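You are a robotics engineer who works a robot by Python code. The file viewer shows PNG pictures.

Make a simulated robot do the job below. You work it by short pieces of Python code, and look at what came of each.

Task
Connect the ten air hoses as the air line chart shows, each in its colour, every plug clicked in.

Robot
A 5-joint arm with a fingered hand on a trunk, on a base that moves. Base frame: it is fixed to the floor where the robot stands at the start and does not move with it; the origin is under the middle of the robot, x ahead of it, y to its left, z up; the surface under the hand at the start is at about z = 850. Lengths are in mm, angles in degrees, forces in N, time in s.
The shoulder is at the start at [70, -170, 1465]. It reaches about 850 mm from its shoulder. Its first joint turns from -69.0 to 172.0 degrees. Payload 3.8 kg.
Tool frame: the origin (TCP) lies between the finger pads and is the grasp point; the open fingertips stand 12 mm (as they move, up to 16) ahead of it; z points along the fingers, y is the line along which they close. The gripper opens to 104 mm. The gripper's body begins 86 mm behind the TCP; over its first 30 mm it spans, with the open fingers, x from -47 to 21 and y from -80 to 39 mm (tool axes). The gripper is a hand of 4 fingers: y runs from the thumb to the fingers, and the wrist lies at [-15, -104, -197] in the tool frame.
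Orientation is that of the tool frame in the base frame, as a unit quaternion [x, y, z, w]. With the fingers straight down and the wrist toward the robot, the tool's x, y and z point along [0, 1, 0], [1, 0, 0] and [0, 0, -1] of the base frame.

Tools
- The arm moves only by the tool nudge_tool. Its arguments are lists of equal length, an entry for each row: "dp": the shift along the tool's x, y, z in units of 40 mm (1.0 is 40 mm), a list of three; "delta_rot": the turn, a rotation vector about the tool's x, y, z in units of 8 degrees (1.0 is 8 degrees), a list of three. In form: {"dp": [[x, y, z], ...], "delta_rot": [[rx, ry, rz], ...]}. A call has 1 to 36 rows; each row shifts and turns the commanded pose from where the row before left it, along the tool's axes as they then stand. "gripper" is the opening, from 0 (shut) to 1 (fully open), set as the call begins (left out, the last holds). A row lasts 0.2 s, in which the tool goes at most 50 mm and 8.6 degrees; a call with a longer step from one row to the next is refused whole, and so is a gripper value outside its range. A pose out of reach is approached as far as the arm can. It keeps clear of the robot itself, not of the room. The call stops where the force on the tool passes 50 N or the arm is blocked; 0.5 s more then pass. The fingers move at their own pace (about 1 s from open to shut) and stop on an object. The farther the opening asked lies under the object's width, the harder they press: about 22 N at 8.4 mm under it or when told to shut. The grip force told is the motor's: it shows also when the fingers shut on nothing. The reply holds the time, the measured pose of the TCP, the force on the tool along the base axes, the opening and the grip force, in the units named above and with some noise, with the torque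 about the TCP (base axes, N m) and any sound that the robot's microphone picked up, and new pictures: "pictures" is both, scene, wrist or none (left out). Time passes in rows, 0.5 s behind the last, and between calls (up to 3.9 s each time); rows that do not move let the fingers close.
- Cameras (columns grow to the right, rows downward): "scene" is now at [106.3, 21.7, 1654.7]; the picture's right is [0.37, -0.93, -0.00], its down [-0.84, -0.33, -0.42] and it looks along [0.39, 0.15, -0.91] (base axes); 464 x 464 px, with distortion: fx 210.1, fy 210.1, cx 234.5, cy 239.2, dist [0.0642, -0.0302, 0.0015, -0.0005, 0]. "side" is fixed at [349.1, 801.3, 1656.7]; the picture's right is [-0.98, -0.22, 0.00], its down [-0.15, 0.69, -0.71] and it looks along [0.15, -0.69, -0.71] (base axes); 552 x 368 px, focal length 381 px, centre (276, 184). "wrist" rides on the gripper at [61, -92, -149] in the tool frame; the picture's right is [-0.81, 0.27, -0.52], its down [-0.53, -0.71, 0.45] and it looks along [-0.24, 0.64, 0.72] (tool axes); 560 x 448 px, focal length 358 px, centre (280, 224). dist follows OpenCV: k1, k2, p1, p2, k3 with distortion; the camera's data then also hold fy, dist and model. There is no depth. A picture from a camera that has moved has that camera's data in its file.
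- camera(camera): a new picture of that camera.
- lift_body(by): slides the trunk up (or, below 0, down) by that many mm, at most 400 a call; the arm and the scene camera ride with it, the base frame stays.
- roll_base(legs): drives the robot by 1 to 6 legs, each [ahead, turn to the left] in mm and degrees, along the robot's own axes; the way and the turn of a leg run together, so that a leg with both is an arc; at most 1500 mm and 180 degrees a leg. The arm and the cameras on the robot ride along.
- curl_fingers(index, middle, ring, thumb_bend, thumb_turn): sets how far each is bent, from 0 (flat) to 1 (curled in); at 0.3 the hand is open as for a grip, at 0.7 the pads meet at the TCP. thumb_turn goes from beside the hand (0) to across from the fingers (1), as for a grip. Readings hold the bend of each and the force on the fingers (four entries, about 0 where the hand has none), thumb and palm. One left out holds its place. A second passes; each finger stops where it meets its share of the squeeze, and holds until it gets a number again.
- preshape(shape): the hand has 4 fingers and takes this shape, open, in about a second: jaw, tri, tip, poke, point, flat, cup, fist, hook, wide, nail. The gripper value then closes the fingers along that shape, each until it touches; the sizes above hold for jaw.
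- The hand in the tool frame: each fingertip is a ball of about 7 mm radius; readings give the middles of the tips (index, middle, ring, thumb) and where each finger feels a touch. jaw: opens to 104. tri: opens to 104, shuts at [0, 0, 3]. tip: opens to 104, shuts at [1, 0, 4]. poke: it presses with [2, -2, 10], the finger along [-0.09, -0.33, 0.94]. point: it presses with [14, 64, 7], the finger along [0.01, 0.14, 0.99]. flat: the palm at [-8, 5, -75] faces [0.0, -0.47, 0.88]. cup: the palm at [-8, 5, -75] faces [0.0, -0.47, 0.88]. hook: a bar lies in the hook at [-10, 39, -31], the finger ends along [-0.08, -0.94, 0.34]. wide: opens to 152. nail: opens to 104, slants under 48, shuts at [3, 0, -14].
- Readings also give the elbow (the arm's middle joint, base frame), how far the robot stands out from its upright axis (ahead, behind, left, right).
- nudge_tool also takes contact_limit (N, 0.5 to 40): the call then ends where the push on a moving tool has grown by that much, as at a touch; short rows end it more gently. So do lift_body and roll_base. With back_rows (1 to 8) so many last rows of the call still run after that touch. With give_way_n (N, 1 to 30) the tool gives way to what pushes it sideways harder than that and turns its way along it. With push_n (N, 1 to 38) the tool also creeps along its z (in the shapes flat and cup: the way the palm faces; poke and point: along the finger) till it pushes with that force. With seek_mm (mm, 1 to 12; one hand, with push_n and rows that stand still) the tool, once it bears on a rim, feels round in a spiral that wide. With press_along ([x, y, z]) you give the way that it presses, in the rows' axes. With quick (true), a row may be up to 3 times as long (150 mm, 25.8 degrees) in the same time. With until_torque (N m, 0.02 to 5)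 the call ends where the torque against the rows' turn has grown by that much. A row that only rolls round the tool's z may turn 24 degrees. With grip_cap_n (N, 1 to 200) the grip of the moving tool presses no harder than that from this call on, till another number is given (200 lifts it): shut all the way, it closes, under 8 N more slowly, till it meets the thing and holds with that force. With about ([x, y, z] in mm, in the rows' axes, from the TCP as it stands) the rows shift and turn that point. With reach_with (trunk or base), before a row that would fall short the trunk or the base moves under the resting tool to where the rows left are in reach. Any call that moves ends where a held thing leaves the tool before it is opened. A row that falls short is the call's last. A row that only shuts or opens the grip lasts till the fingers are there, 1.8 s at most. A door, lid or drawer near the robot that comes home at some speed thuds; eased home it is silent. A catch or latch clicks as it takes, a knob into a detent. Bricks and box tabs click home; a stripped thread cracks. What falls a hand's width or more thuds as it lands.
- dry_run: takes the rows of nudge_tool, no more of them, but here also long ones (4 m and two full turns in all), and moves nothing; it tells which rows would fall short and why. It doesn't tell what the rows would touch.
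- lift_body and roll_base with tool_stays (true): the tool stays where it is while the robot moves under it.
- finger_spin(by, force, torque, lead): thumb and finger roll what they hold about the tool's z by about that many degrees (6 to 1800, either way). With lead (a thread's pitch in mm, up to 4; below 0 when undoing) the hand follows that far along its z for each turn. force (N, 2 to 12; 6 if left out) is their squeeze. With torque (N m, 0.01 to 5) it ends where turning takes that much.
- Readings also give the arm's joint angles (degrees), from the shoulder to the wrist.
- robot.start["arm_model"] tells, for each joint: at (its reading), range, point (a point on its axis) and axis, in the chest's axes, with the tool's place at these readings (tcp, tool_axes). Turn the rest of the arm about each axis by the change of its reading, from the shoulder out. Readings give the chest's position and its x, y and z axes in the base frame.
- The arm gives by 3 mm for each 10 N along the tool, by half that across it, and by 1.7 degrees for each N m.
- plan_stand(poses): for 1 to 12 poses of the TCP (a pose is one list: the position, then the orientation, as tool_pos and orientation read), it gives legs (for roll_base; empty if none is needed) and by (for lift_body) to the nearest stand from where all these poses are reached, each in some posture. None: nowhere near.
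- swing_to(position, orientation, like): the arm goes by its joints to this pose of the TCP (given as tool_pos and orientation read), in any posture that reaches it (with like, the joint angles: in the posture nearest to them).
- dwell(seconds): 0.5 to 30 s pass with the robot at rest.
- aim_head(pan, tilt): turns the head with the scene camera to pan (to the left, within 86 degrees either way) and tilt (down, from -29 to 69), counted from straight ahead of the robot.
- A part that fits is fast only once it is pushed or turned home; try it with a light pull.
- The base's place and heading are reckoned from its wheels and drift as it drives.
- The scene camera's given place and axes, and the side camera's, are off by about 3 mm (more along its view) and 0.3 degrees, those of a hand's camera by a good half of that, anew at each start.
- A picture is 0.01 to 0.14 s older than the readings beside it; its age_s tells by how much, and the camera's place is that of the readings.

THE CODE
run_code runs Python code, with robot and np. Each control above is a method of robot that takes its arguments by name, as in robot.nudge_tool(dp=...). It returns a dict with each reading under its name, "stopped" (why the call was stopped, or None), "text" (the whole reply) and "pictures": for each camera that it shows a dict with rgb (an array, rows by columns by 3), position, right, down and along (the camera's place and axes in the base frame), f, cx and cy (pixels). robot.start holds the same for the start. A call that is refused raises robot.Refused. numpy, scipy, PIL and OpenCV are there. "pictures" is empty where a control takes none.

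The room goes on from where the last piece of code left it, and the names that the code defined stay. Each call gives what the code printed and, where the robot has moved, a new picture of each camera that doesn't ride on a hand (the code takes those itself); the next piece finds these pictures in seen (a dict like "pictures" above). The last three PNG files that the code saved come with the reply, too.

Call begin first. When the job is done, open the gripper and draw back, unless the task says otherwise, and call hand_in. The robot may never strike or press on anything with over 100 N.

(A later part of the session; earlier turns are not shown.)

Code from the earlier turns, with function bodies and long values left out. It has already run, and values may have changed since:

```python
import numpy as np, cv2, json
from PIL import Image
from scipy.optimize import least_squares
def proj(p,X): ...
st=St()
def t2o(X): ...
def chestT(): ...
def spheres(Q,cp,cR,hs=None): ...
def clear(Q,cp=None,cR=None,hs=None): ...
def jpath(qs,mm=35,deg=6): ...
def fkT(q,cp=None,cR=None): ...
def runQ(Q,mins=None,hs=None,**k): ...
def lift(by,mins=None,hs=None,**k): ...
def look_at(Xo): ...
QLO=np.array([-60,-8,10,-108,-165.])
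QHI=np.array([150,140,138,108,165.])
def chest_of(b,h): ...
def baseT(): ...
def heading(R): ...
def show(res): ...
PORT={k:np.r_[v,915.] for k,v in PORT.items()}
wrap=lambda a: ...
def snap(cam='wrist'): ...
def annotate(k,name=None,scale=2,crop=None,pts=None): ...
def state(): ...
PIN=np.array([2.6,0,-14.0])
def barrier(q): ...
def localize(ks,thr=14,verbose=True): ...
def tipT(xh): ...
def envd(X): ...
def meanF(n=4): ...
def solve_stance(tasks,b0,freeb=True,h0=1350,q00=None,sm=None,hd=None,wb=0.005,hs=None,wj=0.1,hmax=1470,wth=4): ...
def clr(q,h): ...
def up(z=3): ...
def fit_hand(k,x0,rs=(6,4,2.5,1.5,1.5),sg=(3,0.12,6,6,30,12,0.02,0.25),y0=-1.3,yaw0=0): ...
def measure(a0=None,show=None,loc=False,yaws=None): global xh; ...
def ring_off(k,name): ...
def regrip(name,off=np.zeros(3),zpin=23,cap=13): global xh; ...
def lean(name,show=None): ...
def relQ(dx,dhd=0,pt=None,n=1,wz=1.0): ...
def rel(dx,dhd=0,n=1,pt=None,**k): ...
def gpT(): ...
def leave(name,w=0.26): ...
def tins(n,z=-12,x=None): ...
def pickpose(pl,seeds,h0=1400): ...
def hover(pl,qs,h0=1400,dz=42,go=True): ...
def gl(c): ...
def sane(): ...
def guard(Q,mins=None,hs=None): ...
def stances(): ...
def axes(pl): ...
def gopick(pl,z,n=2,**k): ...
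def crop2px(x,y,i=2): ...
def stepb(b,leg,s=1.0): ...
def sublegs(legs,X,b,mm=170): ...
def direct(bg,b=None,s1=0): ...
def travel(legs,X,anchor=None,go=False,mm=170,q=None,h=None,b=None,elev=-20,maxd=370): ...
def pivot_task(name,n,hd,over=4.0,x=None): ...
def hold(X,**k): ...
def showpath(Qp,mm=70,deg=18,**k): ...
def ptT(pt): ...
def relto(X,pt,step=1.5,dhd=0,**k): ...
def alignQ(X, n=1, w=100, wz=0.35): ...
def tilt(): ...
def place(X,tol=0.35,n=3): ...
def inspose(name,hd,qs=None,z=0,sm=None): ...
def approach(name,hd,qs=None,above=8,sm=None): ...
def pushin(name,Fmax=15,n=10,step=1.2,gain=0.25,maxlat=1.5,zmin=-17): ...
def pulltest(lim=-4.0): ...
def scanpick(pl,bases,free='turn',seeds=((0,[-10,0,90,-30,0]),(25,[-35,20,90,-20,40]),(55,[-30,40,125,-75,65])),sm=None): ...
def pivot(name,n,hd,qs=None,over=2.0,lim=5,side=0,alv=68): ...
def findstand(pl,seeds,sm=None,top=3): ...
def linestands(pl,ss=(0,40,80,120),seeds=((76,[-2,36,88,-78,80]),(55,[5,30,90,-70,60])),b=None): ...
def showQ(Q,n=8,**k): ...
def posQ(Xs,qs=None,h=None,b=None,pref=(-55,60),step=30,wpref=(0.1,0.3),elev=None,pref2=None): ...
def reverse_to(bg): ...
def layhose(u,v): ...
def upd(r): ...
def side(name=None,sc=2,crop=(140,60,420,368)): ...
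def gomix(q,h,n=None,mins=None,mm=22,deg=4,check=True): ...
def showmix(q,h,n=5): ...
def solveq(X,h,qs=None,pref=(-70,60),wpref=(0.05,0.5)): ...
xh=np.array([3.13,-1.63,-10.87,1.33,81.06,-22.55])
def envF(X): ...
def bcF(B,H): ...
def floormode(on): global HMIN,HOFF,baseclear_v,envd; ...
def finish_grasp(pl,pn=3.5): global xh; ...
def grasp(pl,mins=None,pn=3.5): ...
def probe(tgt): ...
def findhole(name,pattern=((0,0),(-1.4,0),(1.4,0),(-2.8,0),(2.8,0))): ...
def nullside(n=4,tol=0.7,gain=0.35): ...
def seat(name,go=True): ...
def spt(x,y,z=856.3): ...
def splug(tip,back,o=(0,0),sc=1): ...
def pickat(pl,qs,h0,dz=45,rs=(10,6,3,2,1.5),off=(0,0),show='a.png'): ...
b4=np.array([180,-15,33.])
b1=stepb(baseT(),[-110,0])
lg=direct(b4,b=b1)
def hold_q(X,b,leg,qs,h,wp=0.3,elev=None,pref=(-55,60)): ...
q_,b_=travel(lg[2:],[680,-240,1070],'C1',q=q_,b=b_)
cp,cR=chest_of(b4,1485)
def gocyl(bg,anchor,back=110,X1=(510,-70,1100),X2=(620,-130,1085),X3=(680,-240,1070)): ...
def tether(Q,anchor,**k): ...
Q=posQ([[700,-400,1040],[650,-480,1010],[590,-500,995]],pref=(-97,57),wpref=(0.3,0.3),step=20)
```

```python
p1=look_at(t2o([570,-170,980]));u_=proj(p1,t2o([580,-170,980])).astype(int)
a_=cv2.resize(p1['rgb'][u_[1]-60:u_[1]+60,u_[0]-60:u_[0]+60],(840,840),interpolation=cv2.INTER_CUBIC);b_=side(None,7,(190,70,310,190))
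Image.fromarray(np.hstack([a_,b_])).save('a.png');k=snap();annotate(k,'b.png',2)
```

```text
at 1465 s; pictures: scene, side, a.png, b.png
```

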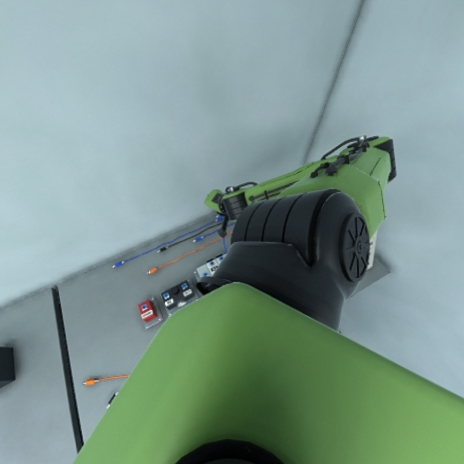

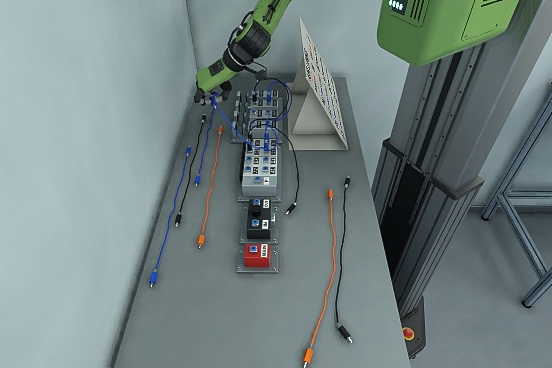

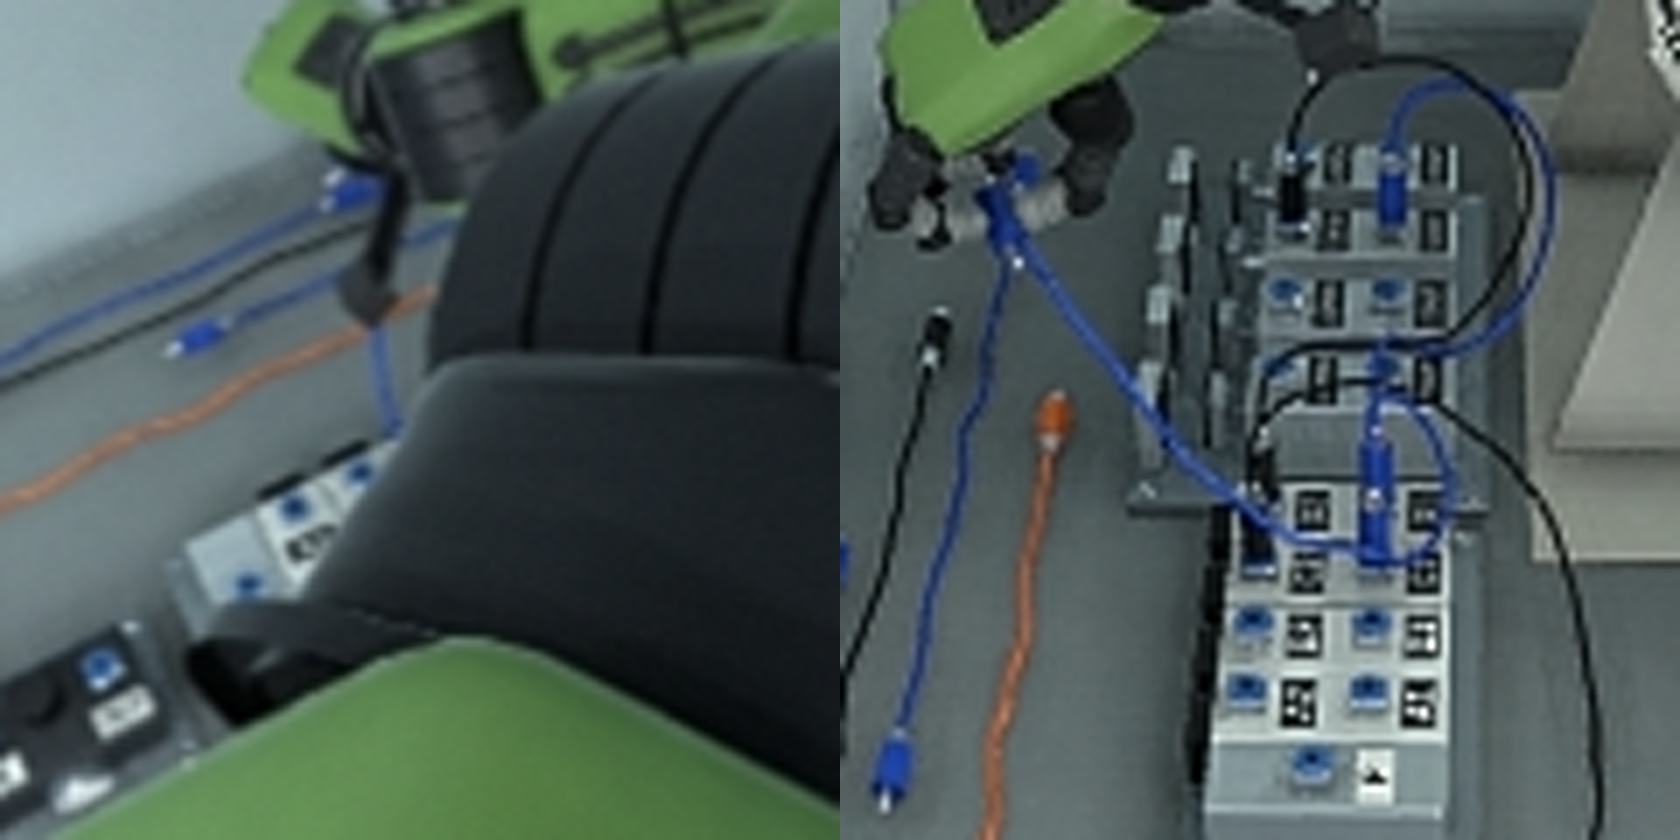

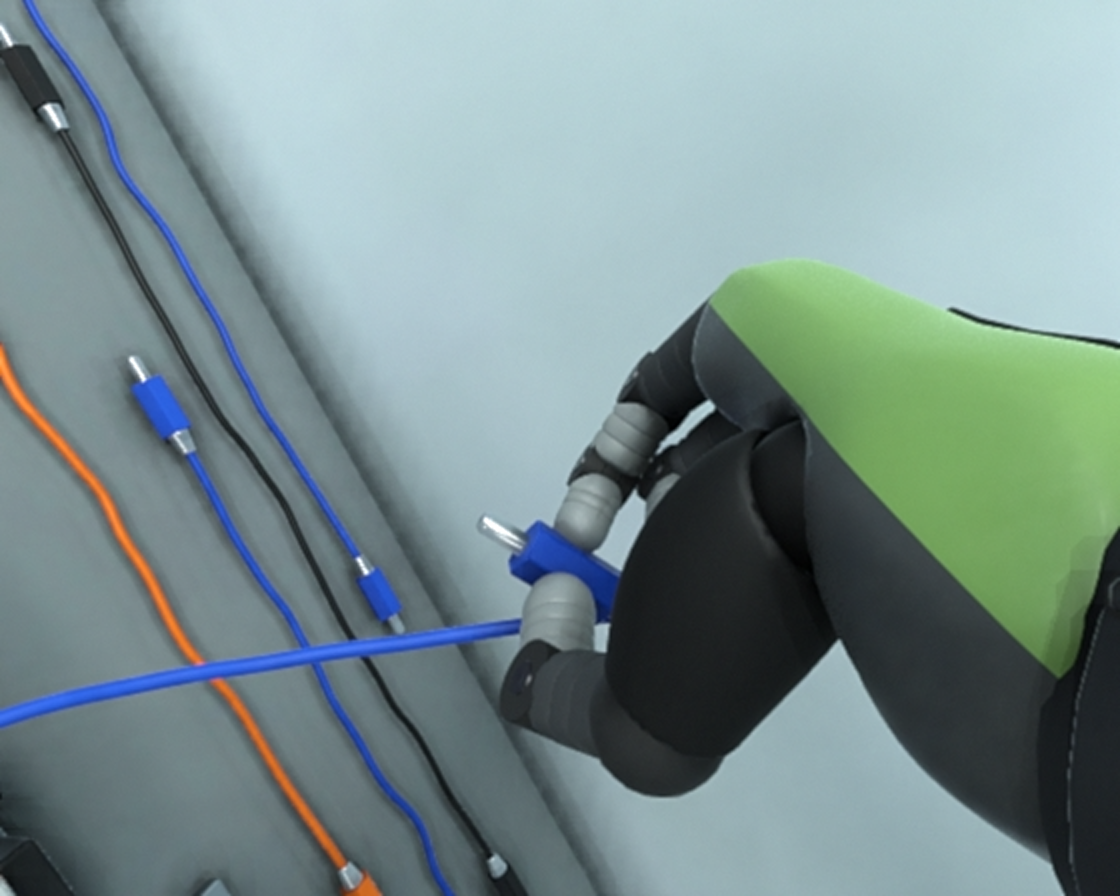

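```python
Q=posQ([[690,-200,1150],[680,-215,1235]],pref=(-95,75),wpref=(0.1,0.1),step=20);showQ(Q,6);print(tether(Q,'C1'))
Q2=posQ([[670,-330,1180],[660,-420,1090]],qs=Q[-1],pref=(-97,57),wpref=(0.3,0.3),step=20);showQ(Q2,6);print(tether(Q2,'C1'))
```

```text
[-41.  66. 125. -59.  60.] [ 692. -189. 1069.] stem [-0.4  0.9 -0.3] hd -1 [211, 127, 116, 266, 133]
[-45.  77. 130. -66.  62.] [ 691. -194. 1101.] stem [-0.4  0.8 -0.5] hd -4 [243, 145, 118, 267, 163]
[-45.  82. 135. -77.  64.] [ 691. -198. 1133.] stem [-0.4  0.7 -0.6] hd -11 [275, 158, 119, 274, 192]
[-27.  62. 138. -99.  53.] [ 690. -204. 1165.] stem [-0.   0.8 -0.6] hd -27 [306, 153, 113, 286, 219]
[ -16.   55.  138. -108.   -0.] [ 693. -211. 1193.] stem [-0.5  0.4 -0.8] hd -32 [328, 112, 114, 315, 255]
[ -16.   57.  138. -108.  -22.] [ 706. -222. 1216.] stem [-0.6 -0.  -0.8] hd -31 [336, 123, 107, 312, 269]
317.72483906564213
[ -16.   57.  138. -108.  -22.] [ 706. -222. 1216.] stem [-0.6 -0.  -0.8] hd -31 [336, 123, 107, 312, 269]
[-42.  80. 138. -99.  -2.] [ 689. -276. 1197.] stem [-0.7 -0.2 -0.7] hd -31 [309, 123, 129, 273, 231]
[ -48.   82.  134. -102.   11.] [ 677. -312. 1185.] stem [-0.6 -0.1 -0.8] hd -39 [299, 102, 135, 273, 221]
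[ -50.   79.  126. -102.   32.] [ 668. -356. 1154.] stem [-0.5  0.2 -0.9] hd -48 [278, 89, 133, 267, 207]
[-50.  76. 121. -99.  47.] [ 665. -381. 1128.] stem [-0.2  0.3 -0.9] hd -53 [263, 100, 132, 263, 180]
[-46.  69. 111. -95.  56.] [ 660. -420. 1090.] stem [-0.   0.5 -0.9] hd -61 [231, 117, 133, 260, 145]
317.72483906564213
at 1465 s; pictures: none, as the robot has not moved
```

```python
travel([[-180.,0]],[660,-170,1140],'C1',mm=95);travel([[-180.,0]],[660,-170,1140],'C1',go=True,mm=95)
Q=posQ([[620,-190,1270]],pref=(-70,85),wpref=(0.1,0.1),step=15);showQ(Q,5);print(tether(Q,'C1'))
runQ(jpath(list(Q),14,4),mins={'chart':40});Image.fromarray(side(None,5,(170,20,340,190))).save('a.png');print(meanF(4));state()
```

```text
[-90.   0.] [-45.  88. 135. -61.  60.] [ 702. -144. 1136.] [ 627. -193. 1136.] clr 105 tether 249 base 31
[-90.   0.] [-23.  58. 123. -53.  60.] [ 697. -146. 1140.] [ 622. -195. 1140.] clr 103 tether 248 base 106
  base [  35.13 -112.23   33.17] {'pin': [619.6, -190.6, 1138.1], 'elev': -31, 'azim': 96, 'hd': 14} [9.0, 9.2] 7.7
[-23.  57. 123. -53.  60.] [ 620. -190. 1138.] stem [-0.3  1.  -0.1] hd 14 [274, 100, 193, 205, 177]
[-24.  65. 127. -55.  64.] [ 620. -190. 1167.] stem [-0.3  0.9 -0.1] hd 14 [303, 123, 195, 192, 206]
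[-29.  78. 130. -55.  71.] [ 620. -190. 1197.] stem [-0.4  0.9 -0.2] hd 16 [333, 140, 198, 185, 235]
[-31.  94. 136. -65.  79.] [ 620. -190. 1240.] stem [-0.4  0.8 -0.4] hd 11 [376, 167, 199, 204, 279]
[-30.  98. 138. -69.  77.] [ 625. -189. 1267.] stem [-0.4  0.8 -0.5] hd 10 [402, 186, 197, 212, 305]
331.438970026701
[-0.22  0.28 -0.28]
  pin [ 624.64 -190.42 1267.35] F [0.3, -0.4, -0.4] [-0.26, 0.24, -0.28] w 7.7 ff 10.4 [9.1, 0.1, 0.1, 0.1, 9.3, 0.0] tips [[3.2, 10.4, -14.0], [2.9, -13.8, -14.8]] touch [[1.7, 5.1, -11.9], None, None, [2.2, -7.4, -14.7]] h 1487.8
at 1477 s; pictures: scene, side, a.png
```

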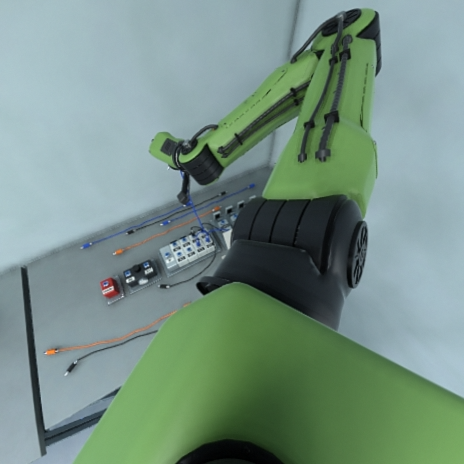

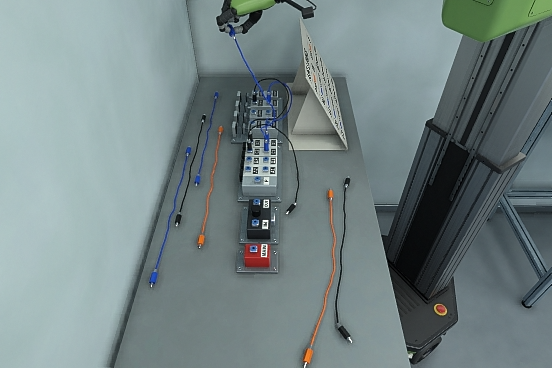

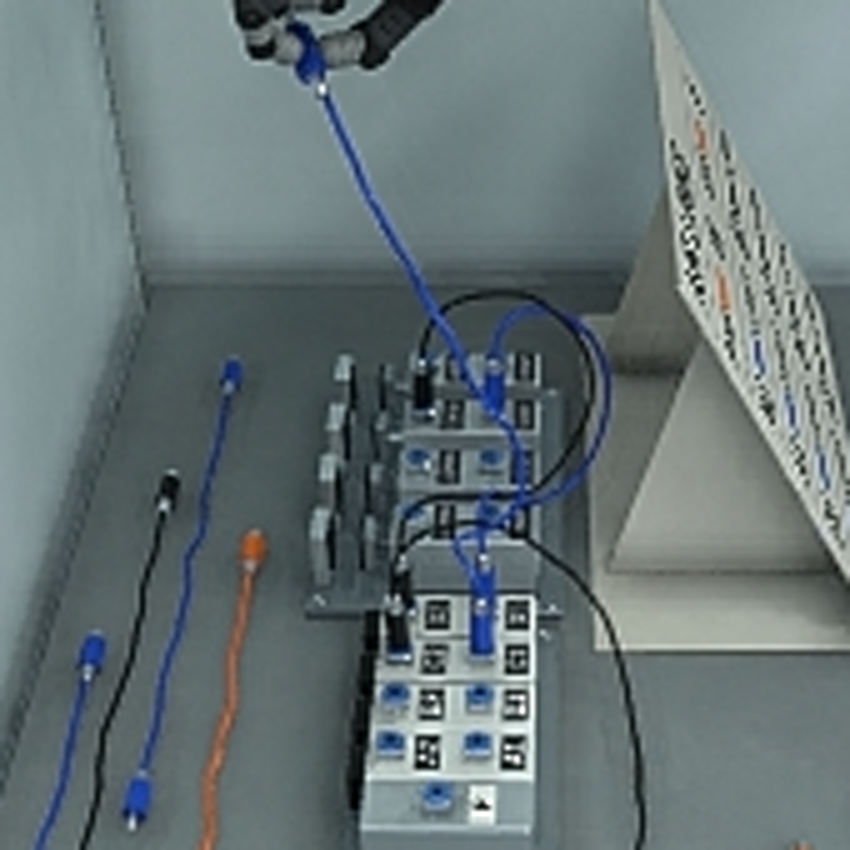

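```python
Q=posQ([[630,-290,1170]],pref=(-70,60),wpref=(0.1,0.2),step=15);showQ(Q,4);runQ(jpath(list(Q),14,4),mins={'chart':40})
lg=direct(b4);print(lg);L_=[l for l in lg if abs(l[0])>1][0]
travel([[L_[0],0]],[670,-320,1110],'C1',mm=70);travel([[L_[0],0]],[670,-320,1110],'C1',mm=70,go=True);Image.fromarray(side(None,5,(170,20,340,190))).save('a.png')
Q=posQ([[690,-400,1040],[655,-475,1010]],pref=(-95,57),wpref=(0.3,0.3),step=20);showQ(Q,4);qe=np.array([8,44,20,-97,57.]);showpath([Q[-1],[-12,48,55,-96,57],qe],60,20)
```

```text
[-30.  98. 138. -69.  78.] [ 625. -190. 1267.] stem [-0.4  0.8 -0.5] hd 10 [403, 186, 198, 211, 305]
[-34.  97. 135. -70.  72.] [ 627. -220. 1238.] stem [-0.4  0.7 -0.6] hd 5 [376, 152, 194, 209, 279]
[-39.  95. 130. -69.  63.] [ 629. -260. 1199.] stem [-0.4  0.6 -0.7] hd -1 [340, 110, 191, 205, 248]
[-42.  93. 126. -66.  60.] [ 630. -290. 1170.] stem [-0.4  0.6 -0.7] hd -4 [312, 85, 189, 200, 227]
[[0.0, 0.6942627919222559], [174.33261389536884, 0.0], [0.0, -0.8680841655107088]]
[58.  0.] [-37.  78. 113. -55.  60.] [ 646. -336. 1110.] [ 694. -304. 1110.] clr 60 tether 257 base 132
[58.  0.] [-45.  82. 120. -70.  60.] [ 647. -335. 1109.] [ 696. -303. 1109.] clr 60 tether 257 base 83
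[58.  0.] [-47.  77. 124. -85.  59.] [ 647. -335. 1108.] [ 696. -303. 1108.] clr 74 tether 256 base 35
  base [183.5  -22.07  33.07] {'pin': [691.4, -301.9, 1108.8], 'elev': -75, 'azim': 123, 'hd': -34} [8.6, 8.8] 7.9
[-47.  78. 125. -84.  59.] [ 691. -302. 1109.] stem [-0.2  0.6 -0.7] hd -34 [250, 122, 112, 263, 188]
[-36.  62. 109. -88.  58.] [ 690. -367. 1063.] stem [ 0.1  0.7 -0.7] hd -54 [204, 118, 107, 270, 148]
[-27.  55.  95. -92.  58.] [ 683. -415. 1034.] stem [ 0.3  0.6 -0.8] hd -71 [176, 95, 103, 292, 106]
[-23.  52.  80. -93.  57.] [ 655. -475. 1010.] stem [ 0.4  0.5 -0.8] hd -87 [152, 76, 123, 239, 67]
[-23.  52.  80. -93.  57.] [ 655. -475. 1010.] -87 [152, 76, 123, 239, 67]
[-20.  51.  74. -93.  57.] [ 645. -493. 1006.] -93 [148, 71, 131, 219, 64]
[-17.  50.  67. -94.  57.] [ 633. -508. 1002.] -99 [144, 68, 125, 200, 62]
[-15.  49.  61. -95.  57.] [ 619. -520.  998.] -104 [140, 65, 121, 184, 60]
[-12.  48.  55. -96.  57.] [ 603. -529.  994.] -110 [135, 63, 119, 172, 56]
[ -8.  47.  48. -96.  57.] [ 593. -533.  991.] -116 [129, 66, 112, 165, 54]
[ -4.  46.  41. -96.  57.] [ 582. -533.  987.] -121 [123, 70, 107, 162, 51]
[  0.  46.  34. -97.  57.] [ 570. -529.  984.] -127 [117, 76, 104, 163, 47]
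[  4.  45.  27. -97.  57.] [ 556. -521.  981.] -132 [111, 82, 103, 168, 42]
[  8.  44.  20. -97.  57.] [ 542. -509.  979.] -138 [105, 70, 104, 177, 39]
at 1490 s; pictures: scene, side, a.png
```

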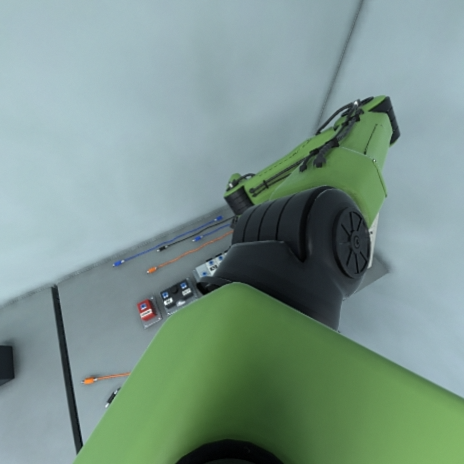

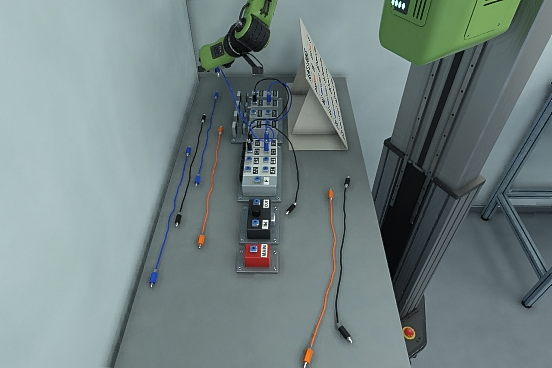

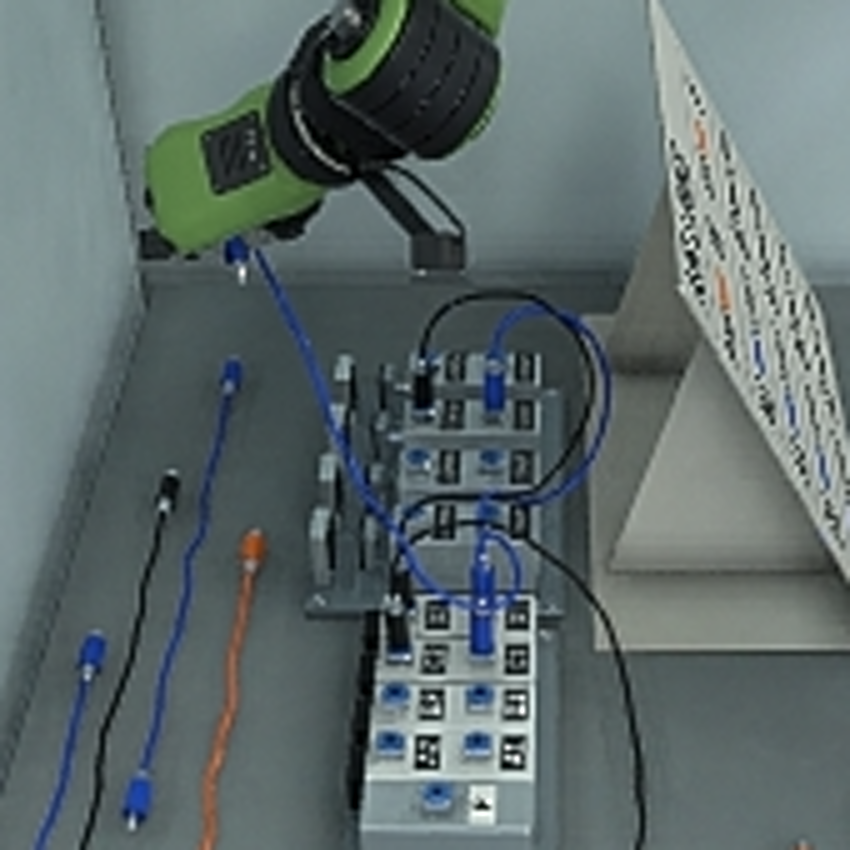

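```python
Q=posQ([[680,-400,1090],[650,-450,1070]],pref=(-100,57),wpref=(0.3,0.3),step=20);showQ(Q,4);print(tether(Q,'C1'))
runQ(jpath(list(Q),14,4),mins={'chart':40},contact_limit=4);Image.fromarray(side(None,5,(170,20,340,190))).save('a.png');print(meanF(4),st.r['stopped']);state();k,im=measure(a0=[90,100]);annotate(k,'b.png',1.5)
```

```text
[-47.  78. 125. -84.  59.] [ 691. -302. 1109.] stem [-0.2  0.6 -0.7] hd -34 [250, 122, 112, 263, 188]
[-45.  72. 119. -89.  59.] [ 686. -351. 1099.] stem [-0.1  0.6 -0.8] hd -46 [240, 127, 114, 260, 180]
[-42.  67. 109. -93.  57.] [ 672. -412. 1085.] stem [ 0.1  0.5 -0.8] hd -60 [226, 121, 121, 261, 144]
[-42.  64. 103. -94.  57.] [ 650. -450. 1070.] stem [ 0.1  0.5 -0.9] hd -68 [211, 105, 138, 261, 120]
319.23450954383986
[-0.22  0.18 -0.1 ] None
  pin [ 651.3  -449.66 1070.48] F [-0.7, 0.0, 0.7] [-0.25, 0.14, -0.1] w 7.9 ff 10.0 [8.6, 0.0, 0.1, 0.0, 8.8, 0.0] tips [[3.2, 10.4, -14.0], [2.9, -13.8, -14.8]] touch [[1.0, 4.8, -11.7], None, None, [1.3, -8.7, -12.7]] h 1487.8
  xh [  1.91  -1.42 -10.1    1.69  84.62  46.31] inl 0.83 112 [ 0.   -0.28] tip [26.79 -0.69 -7.75]
at 1499 s; pictures: scene, side, a.png, b.png
```

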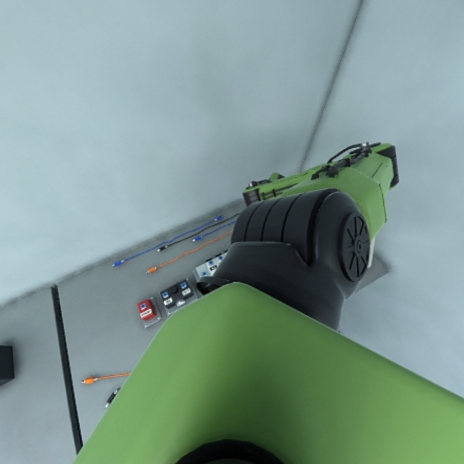

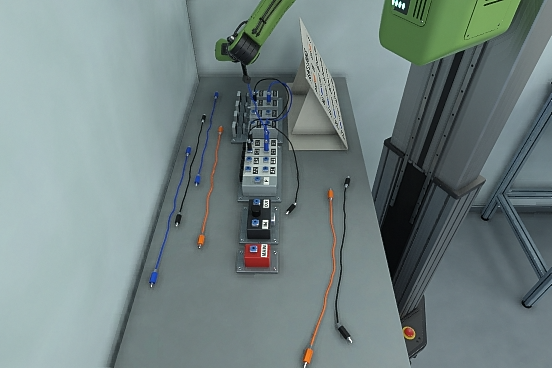

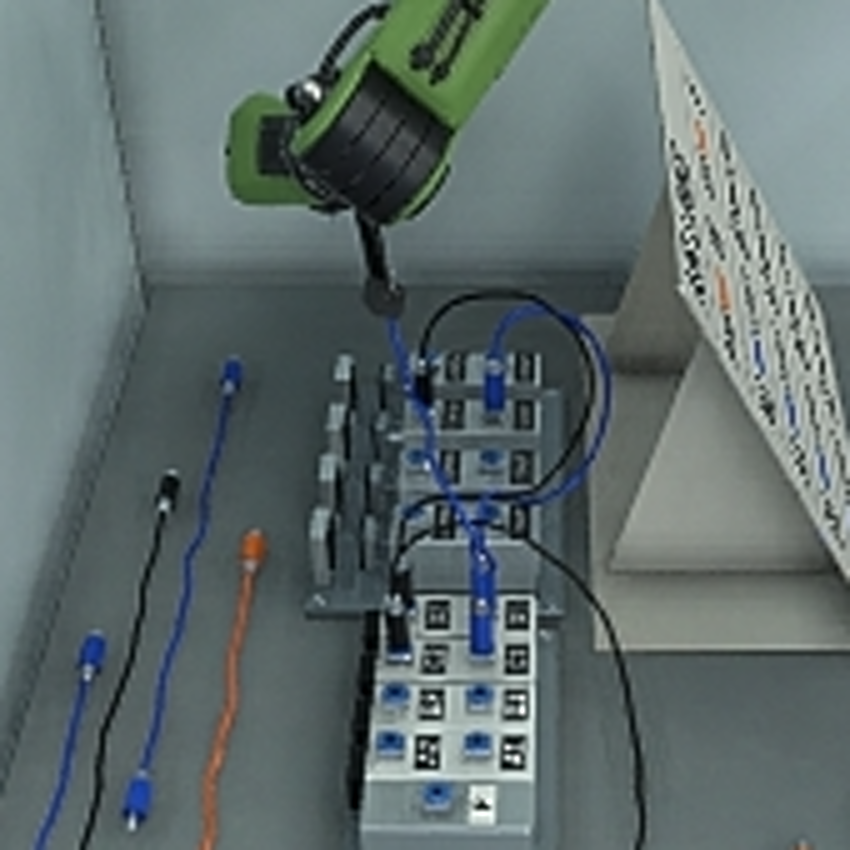

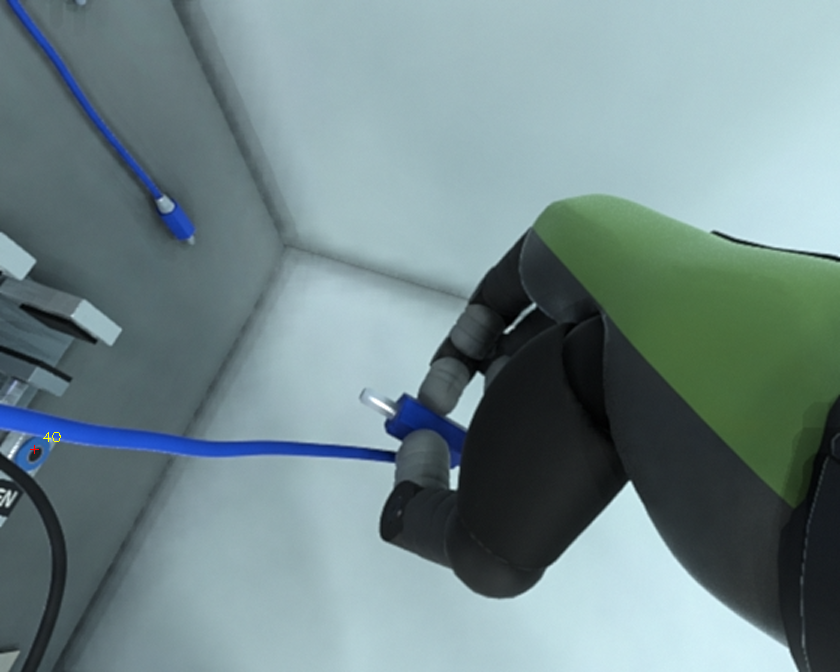

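```python
def hdQ(way,qs=None,step=15,wd=25):
    cp,cR=chestT();q=st.q.copy() if qs is None else np.array(qs,float);p,R=fkT(q);a=np.r_[p+R@PIN,heading(R)];Q=[q]
    for w_ in way:
        w_=np.array(w_,float);n=int(max(np.linalg.norm(w_[:3]-a[:3])/step,abs(w_[3]-a[3])/4))+1
        for s in np.linspace(0,1,n+1)[1:]:
            t=a+(w_-a)*s;qp=Q[-1]
            def f(q):
                p,R=fkT(q,cp,cR);return np.r_[p+R@PIN-t[:3],0.5*wrap(heading(R)-t[3]),0.2*barrier(q),0.05*(q-qp),0.2*(q[4]-57),[1.0*max(0,45-v[0]) for k,v in clear(q,cp,cR).items() if k in('chart','back','right')]]
            Q.append(least_squares(f,np.clip(qp,QLO+.01,QHI-.01),bounds=(QLO,QHI),max_nfev=30).x)
        a=w_
    return np.array(Q)
Q=hdQ([[645,-470,1025,-88],[610,-490,1002,-110],[570,-500,988,-130]]);showQ(Q,8);print(tether(Q,'C1'))
runQ(jpath(list(Q),12,4),mins={'chart':40,'blocks':25},contact_limit=4);Image.fromarray(side(None,5,(170,20,340,190))).save('a.png');print(meanF(4),st.r['stopped']);state();k,im=measure(a0=[80,90,100]);localize([k]);annotate(k,'b.png',1.5)
```

```text
[-42.  64. 103. -94.  57.] [ 651. -450. 1071.] stem [ 0.1  0.5 -0.9] hd -68 [212, 106, 137, 262, 121]
[-33.  58.  94. -96.  57.] [ 648. -460. 1048.] stem [ 0.2  0.5 -0.9] hd -77 [189, 92, 134, 261, 98]
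[-28.  54.  88. -97.  57.] [ 646. -467. 1033.] stem [ 0.3  0.4 -0.8] hd -84 [174, 85, 133, 250, 83]
[ -21.   51.   78. -100.   56.] [ 633. -477. 1017.] stem [ 0.4  0.4 -0.9] hd -95 [159, 71, 137, 235, 66]
[ -17.   49.   72. -102.   56.] [ 622. -483. 1010.] stem [ 0.4  0.3 -0.9] hd -102 [151, 65, 125, 223, 58]
[ -10.   47.   60. -104.   56.] [ 603. -492. 1000.] stem [ 0.4  0.2 -0.9] hd -113 [140, 62, 109, 208, 49]
[  -6.   46.   52. -104.   55.] [ 590. -495.  995.] stem [ 0.4  0.2 -0.9] hd -120 [130, 65, 101, 200, 46]
[   2.   44.   35. -103.   55.] [ 570. -500.  988.] stem [ 0.4  0.1 -0.9] hd -131 [117, 77, 92, 190, 42]
328.70959022415326
[ 0.17  0.39 -0.08] None
  pin [ 569.67 -498.87  986.53] F [0.1, 0.5, -0.6] [0.1, 0.41, -0.08] w 7.9 ff 10.1 [8.4, 0.0, 0.0, 0.0, 8.6, 0.0] tips [[3.2, 10.4, -14.0], [2.9, -13.8, -14.8]] touch [[2.6, 4.6, -11.4], None, None, [2.4, -7.8, -12.8]] h 1486.9
  xh [  1.96  -1.42 -10.14   1.53  84.4   45.31] inl 0.92 123 [-0.   -0.27] tip [26.83 -0.75 -7.7 ]
localize: too few 1
at 1506 s; pictures: scene, side, a.png, b.png
```

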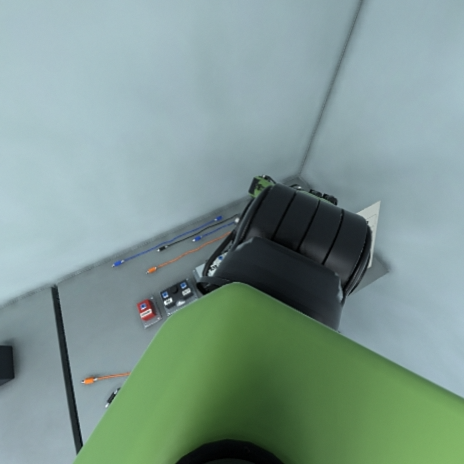

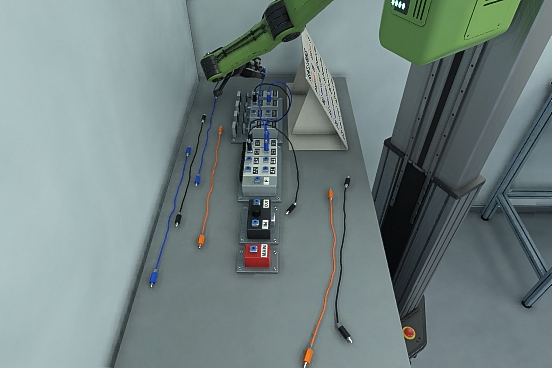

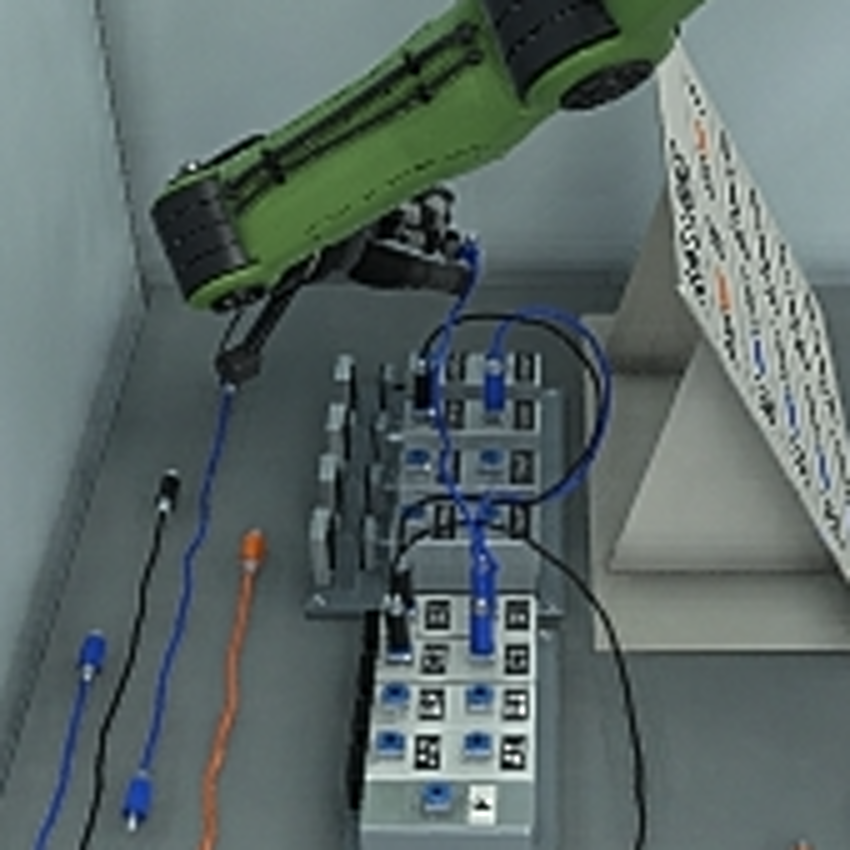

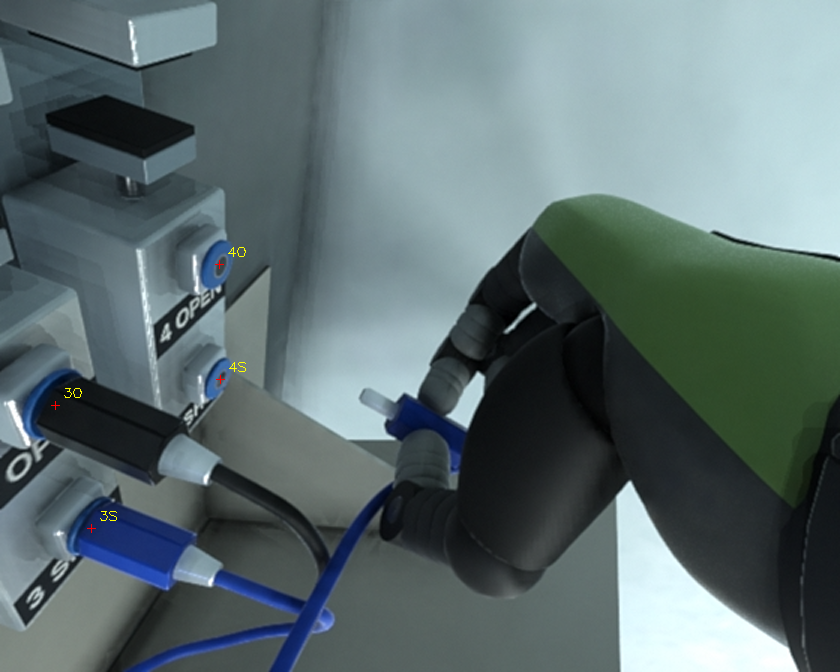

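```python
import inspect
state()
```

```text
  pin [ 569.77 -498.8   986.53] F [0.3, 0.1, -0.1] [-0.07, 0.39, 0.02] w 7.9 ff 9.7 [8.3, 0.1, 0.1, 0.0, 8.5, 0.1] tips [[3.2, 10.4, -14.0], [2.9, -13.8, -14.8]] touch [[1.9, 4.7, -11.5], None, None, [1.7, -7.4, -12.5]] h 1486.9
at 1506 s; pictures: none, as the robot has not moved
```

```python
pivot('4S',(1,0),-134,qs=[9,44,18,-97,57])
print(xh)
side('b.png',3)
```

```text
pivot [  7.  42.  20. -96.  59.] 1455 0.4 -137 L [1.   0.07 0.  ] {'table': 56, 'chart': 55, 'back': 112, 'right': 183, 'blocks': 3}
  xh [ 1.65 -1.39 -9.37  0.1  89.87 53.38] inl 0.83 109 [-0.01 -0.06] tip [26.65 -1.34 -9.31]
localize: too few 1
  tip [-14.95   0.17  -5.25]
  F [-2.08 -0.08  0.76] short 1.1761301017093047
  xh [ 1.54 -1.11 -9.75 -1.05 70.1  59.3 ] inl 0.91 121 [-0.01 -0.21] tip [25.05 -1.57 -1.24]
  pin [ 533.28 -506.    949.96] F [0.5, -0.2, 0.1] [0.64, -0.17, 0.14] w 7.5 ff 10.0 [9.1, 0.0, 0.1, 0.0, 8.3, 0.1] tips [[3.2, 10.4, -14.0], [2.2, -13.0, -15.1]] touch [[3.1, 6.2, -9.3], None, None, [4.1, -7.9, -10.8]] h 1474.3
[ 1.54 -1.11 -9.75 -1.05 70.1  59.3 ]
at 1517 s; pictures: scene, side, a.png, b.png
```

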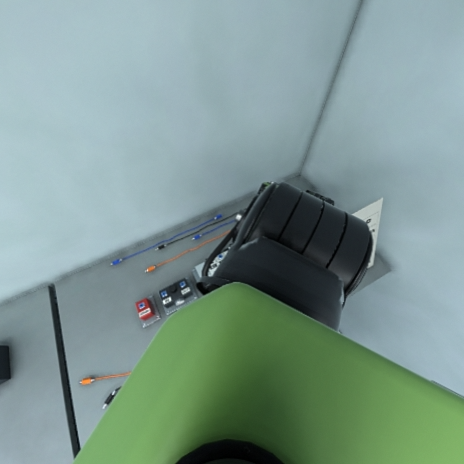

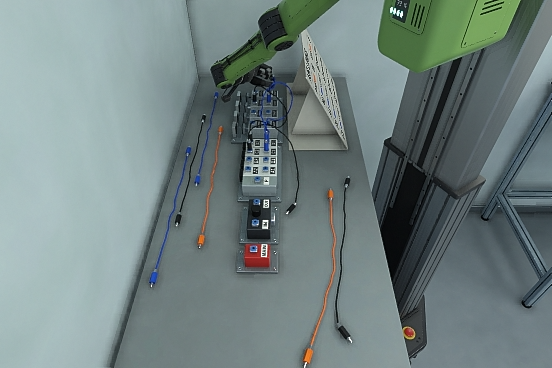

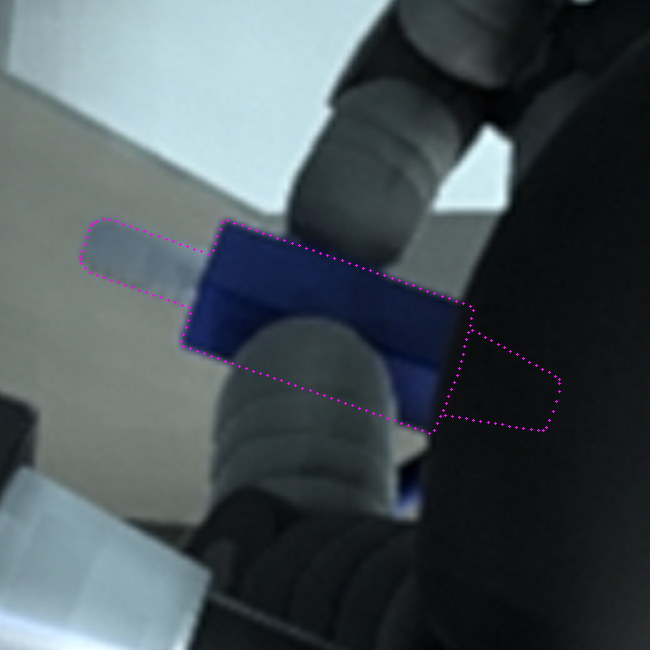

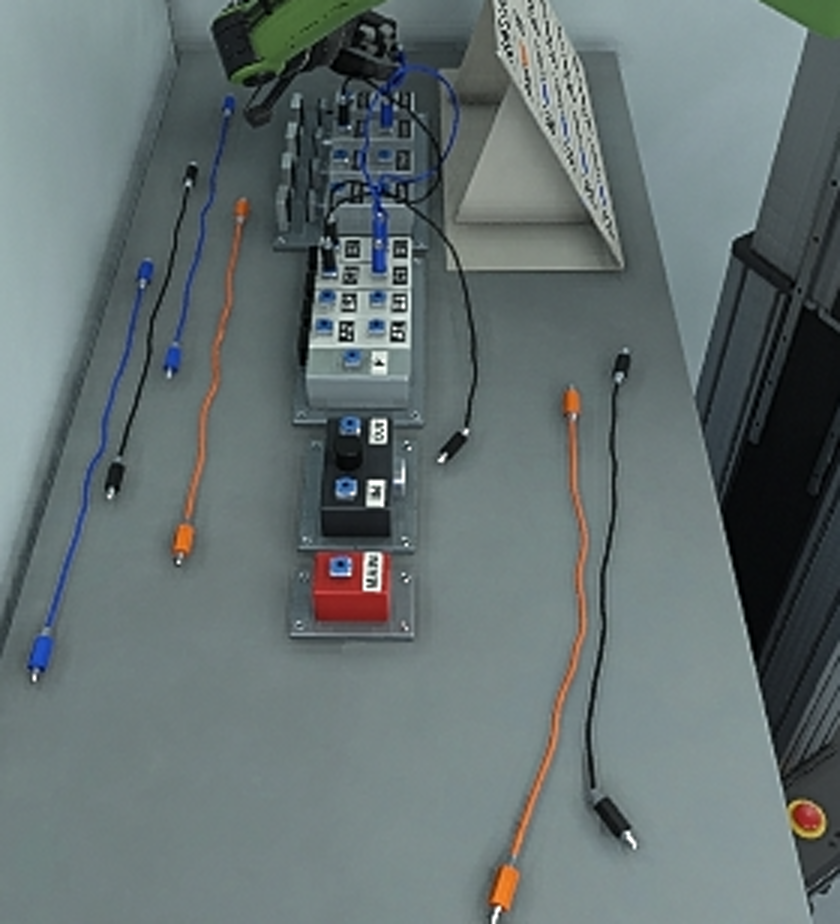

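```python
approach('4S',-133)
k,im=measure(show='a.png');annotate(k,'b.png',1.5);state();print(tipT(xh)-PORT['4S'],tilt())
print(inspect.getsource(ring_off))
```

```text
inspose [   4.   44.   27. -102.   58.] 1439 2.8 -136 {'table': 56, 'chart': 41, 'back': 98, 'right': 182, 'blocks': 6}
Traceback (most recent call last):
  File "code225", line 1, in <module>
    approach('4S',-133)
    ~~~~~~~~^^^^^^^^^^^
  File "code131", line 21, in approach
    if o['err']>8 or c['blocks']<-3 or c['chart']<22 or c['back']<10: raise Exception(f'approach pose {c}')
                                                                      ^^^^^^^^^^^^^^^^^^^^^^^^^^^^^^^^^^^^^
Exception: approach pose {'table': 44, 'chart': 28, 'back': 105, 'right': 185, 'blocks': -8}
at 1517 s; pictures: none, as the robot has not moved
```

```python
def worst(q,h,key='blocks',n=3):
    cp,cR=chestT();S,rad=spheres(q,np.r_[cp[:2],h],cR,None);d=(envd(S)[key]-rad)[0];S=S[0]
    return [(int(i),round(float(d[i]),1),S[i].round().tolist(),float(rad[i])) for i in np.argsort(d)[:n]]
for hd in [-125,-133,-140,-148]:
    o=inspose('4S',hd);print('   ',worst(o['q'],o['h']-12),clr(o['q'],o['h']-12))
```

```text
inspose [   4.   44.   27. -102.   58.] 1439 2.9 -136 {'table': 56, 'chart': 41, 'back': 99, 'right': 182, 'blocks': 6}
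    [(26, -8.1, [691.0, -389.0, 913.0], 19.0), (19, 0.5, [596.0, -463.0, 946.0], 18.0), (24, 4.1, [631.0, -449.0, 973.0], 36.0)] {'table': 44, 'chart': 28, 'back': 105, 'right': 185, 'blocks': -8}
inspose [   4.   44.   27. -102.   58.] 1439 2.8 -136 {'table': 56, 'chart': 41, 'back': 98, 'right': 182, 'blocks': 6}
    [(26, -8.2, [691.0, -390.0, 913.0], 19.0), (19, 0.5, [596.0, -463.0, 946.0], 18.0), (24, 4.1, [631.0, -449.0, 973.0], 36.0)] {'table': 44, 'chart': 28, 'back': 105, 'right': 185, 'blocks': -8}
inspose [   5.   44.   27. -102.   57.] 1437 2.7 -137 {'table': 55, 'chart': 41, 'back': 98, 'right': 182, 'blocks': 5}
    [(26, -8.3, [692.0, -391.0, 912.0], 19.0), (19, 0.7, [596.0, -463.0, 946.0], 18.0), (24, 4.3, [631.0, -450.0, 972.0], 36.0)] {'table': 43, 'chart': 28, 'back': 104, 'right': 184, 'blocks': -8}
inspose [  16.   48.   10. -102.   56.] 1400 1.9 -149 {'table': 55, 'chart': 72, 'back': 75, 'right': 177, 'blocks': 6}
    [(6, 3.4, [583.0, -460.0, 936.0], 14.0), (4, 5.1, [546.0, -492.0, 923.0], 8.5), (0, 5.9, [542.0, -516.0, 923.0], 7.5)] {'table': 43, 'chart': 59, 'back': 81, 'right': 179, 'blocks': 3}
at 1517 s; pictures: none, as the robot has not moved
```

```python
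approach('4S',-148,qs=[16,48,10,-102,56])
k,im=measure(show='a.png');annotate(k,'b.png',1.5);state();print(tipT(xh)-PORT['4S'],tilt())
```

```text
inspose [  16.   48.   10. -102.   56.] 1400 1.9 -149 {'table': 55, 'chart': 72, 'back': 75, 'right': 177, 'blocks': 6}
  xh [ 1.52 -0.9  -9.76 -0.19 70.68 54.81] inl 0.84 127 [-0.01 -0.11] tip [25.11 -0.98 -1.49]
  pin [ 549.3  -503.83  942.75] F [0.1, 0.2, -0.3] [0.47, 0.55, -0.13] w 7.6 ff 10.4 [9.0, 0.0, 0.1, 0.1, 8.4, 0.1] tips [[3.2, 10.4, -14.0], [2.2, -13.0, -15.1]] touch [[2.4, 6.0, -9.2], None, None, [3.5, -8.3, -9.9]] h 1409.9
[-1.22 -0.03  7.78] 1.6997720201355613
at 1522 s; pictures: scene, side, a.png, b.png
```

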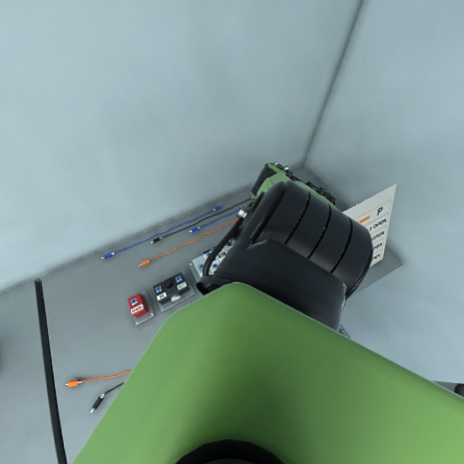

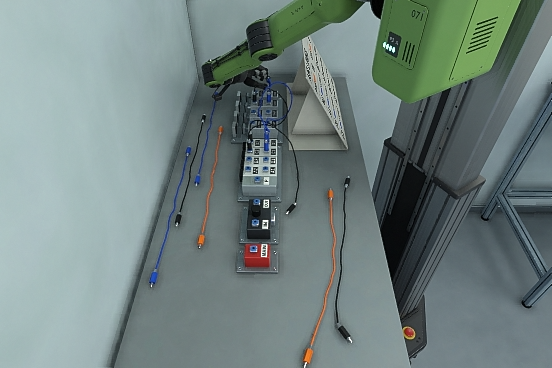

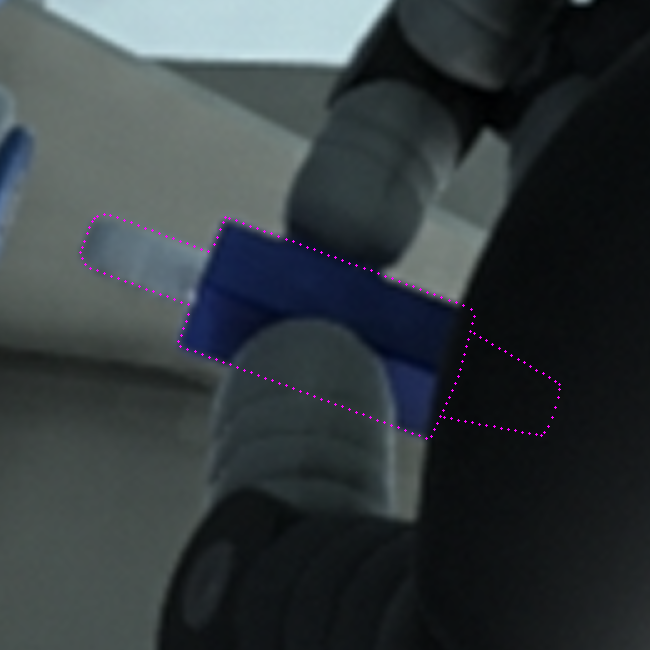

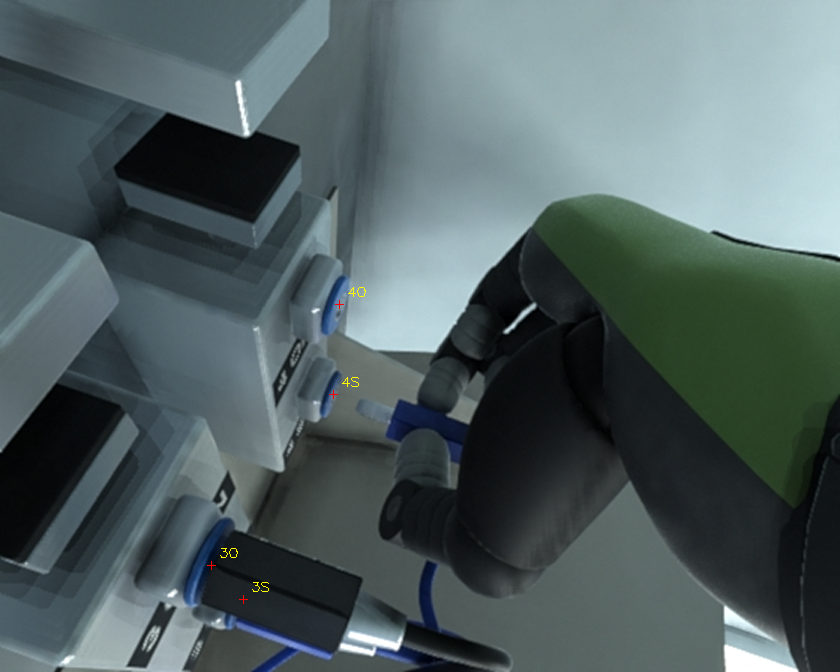

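```python
ok,tgt=findhole('4S');print(ok)
if ok: print(seat('4S'))
```

```text
xh [ 1.22 -0.87 -9.63 -0.48 71.2  59.38] inl 0.87 104 [-0.  0.] tip [24.89 -1.08 -1.58]
  rings 3 [-1.13 -0.15  0.  ]
 try 0 0 resid [ 0.01 -0.14] z -2.31 True
   probe -3.03 [-0.79 -1.26  1.86]
True
   [ 0.03 -0.58 -3.68] [-0.67  0.    3.16] [12.4, 11.6] 7.2 [2.9, 5.2, -7.8] [4.2, -7.6, -9.6] 
   [-0.11 -1.74 -5.73] [-0.82  0.26  2.81] [12.6, 11.8] 7.2 [2.8, 6.0, -7.3] [5.4, -7.2, -9.3] 
   [-0.03 -0.92 -6.74] [-0.69  0.4   4.31] [12.8, 11.7] 7.2 [3.1, 6.2, -7.5] [4.9, -8.0, -9.2] 
   [-0.11 -1.16 -7.06] [-0.41  0.16  5.44] [13.1, 11.7] 7.2 [3.7, 5.8, -9.8] [3.8, -7.3, -9.4] 
   [ 0.08 -1.32 -7.84] [-0.83 -0.04  6.96] [12.9, 11.2] 6.6 [3.4, 5.5, -8.8] [3.7, -8.1, -10.1] 
  null [-0.13 -0.2   7.4 ] [ 550.92 -504.11  926.12]
   [-1.03 -0.31 -8.5 ] [-0.36 -1.25  9.75] [15.6, 14.4] 6.5 [3.7, 6.2, -8.6] [4.7, -8.4, -10.0] 
   [-1.49 -0.93 -8.74] [-1.4   1.19 11.33] [15.2, 16.1] 6.6 [3.4, 5.0, -9.2] [4.7, -7.2, -9.8] 
   [-1.65 -1.31 -9.12] [-0.25  0.46 12.44] [15.7, 16.0] 6.9 [1.9, 4.9, -9.2] [4.3, -8.4, -9.7] 
   [-1.41 -1.27 -9.11] [ 0.02 -0.96 12.63] [16.7, 15.7] 6.9 [3.3, 6.2, -8.6] [4.4, -8.3, -10.7] 
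  null [-0.14 -0.4  10.8 ] [ 550.03 -504.28  925.58]
   [-1.67 -0.64 -9.78] [-0.15 -1.51 12.5 ] [16.8, 15.6] 7.0 [2.2, 6.7, -8.5] [4.3, -8.6, -9.8] 
   [ -1.39  -1.26 -11.42] [-0.41  0.21 10.18] [16.5, 16.3] 7.0 [2.8, 6.0, -9.1] [4.7, -8.4, -9.6] 
   >> ['heard: snap']
   [ -1.98  -1.27 -13.1 ] [-0.56  0.67 10.05] [16.5, 16.8] 6.6 [2.8, 5.0, -9.4] [4.0, -7.2, -10.2] snap
  pull [ 1.49 -1.37 -4.34] rose 1.3 [16.4, 16.0] 6.6
  left [ 0.33 -0.12  0.37]
True
at 1562 s; pictures: scene, side, a.png, b.png
```

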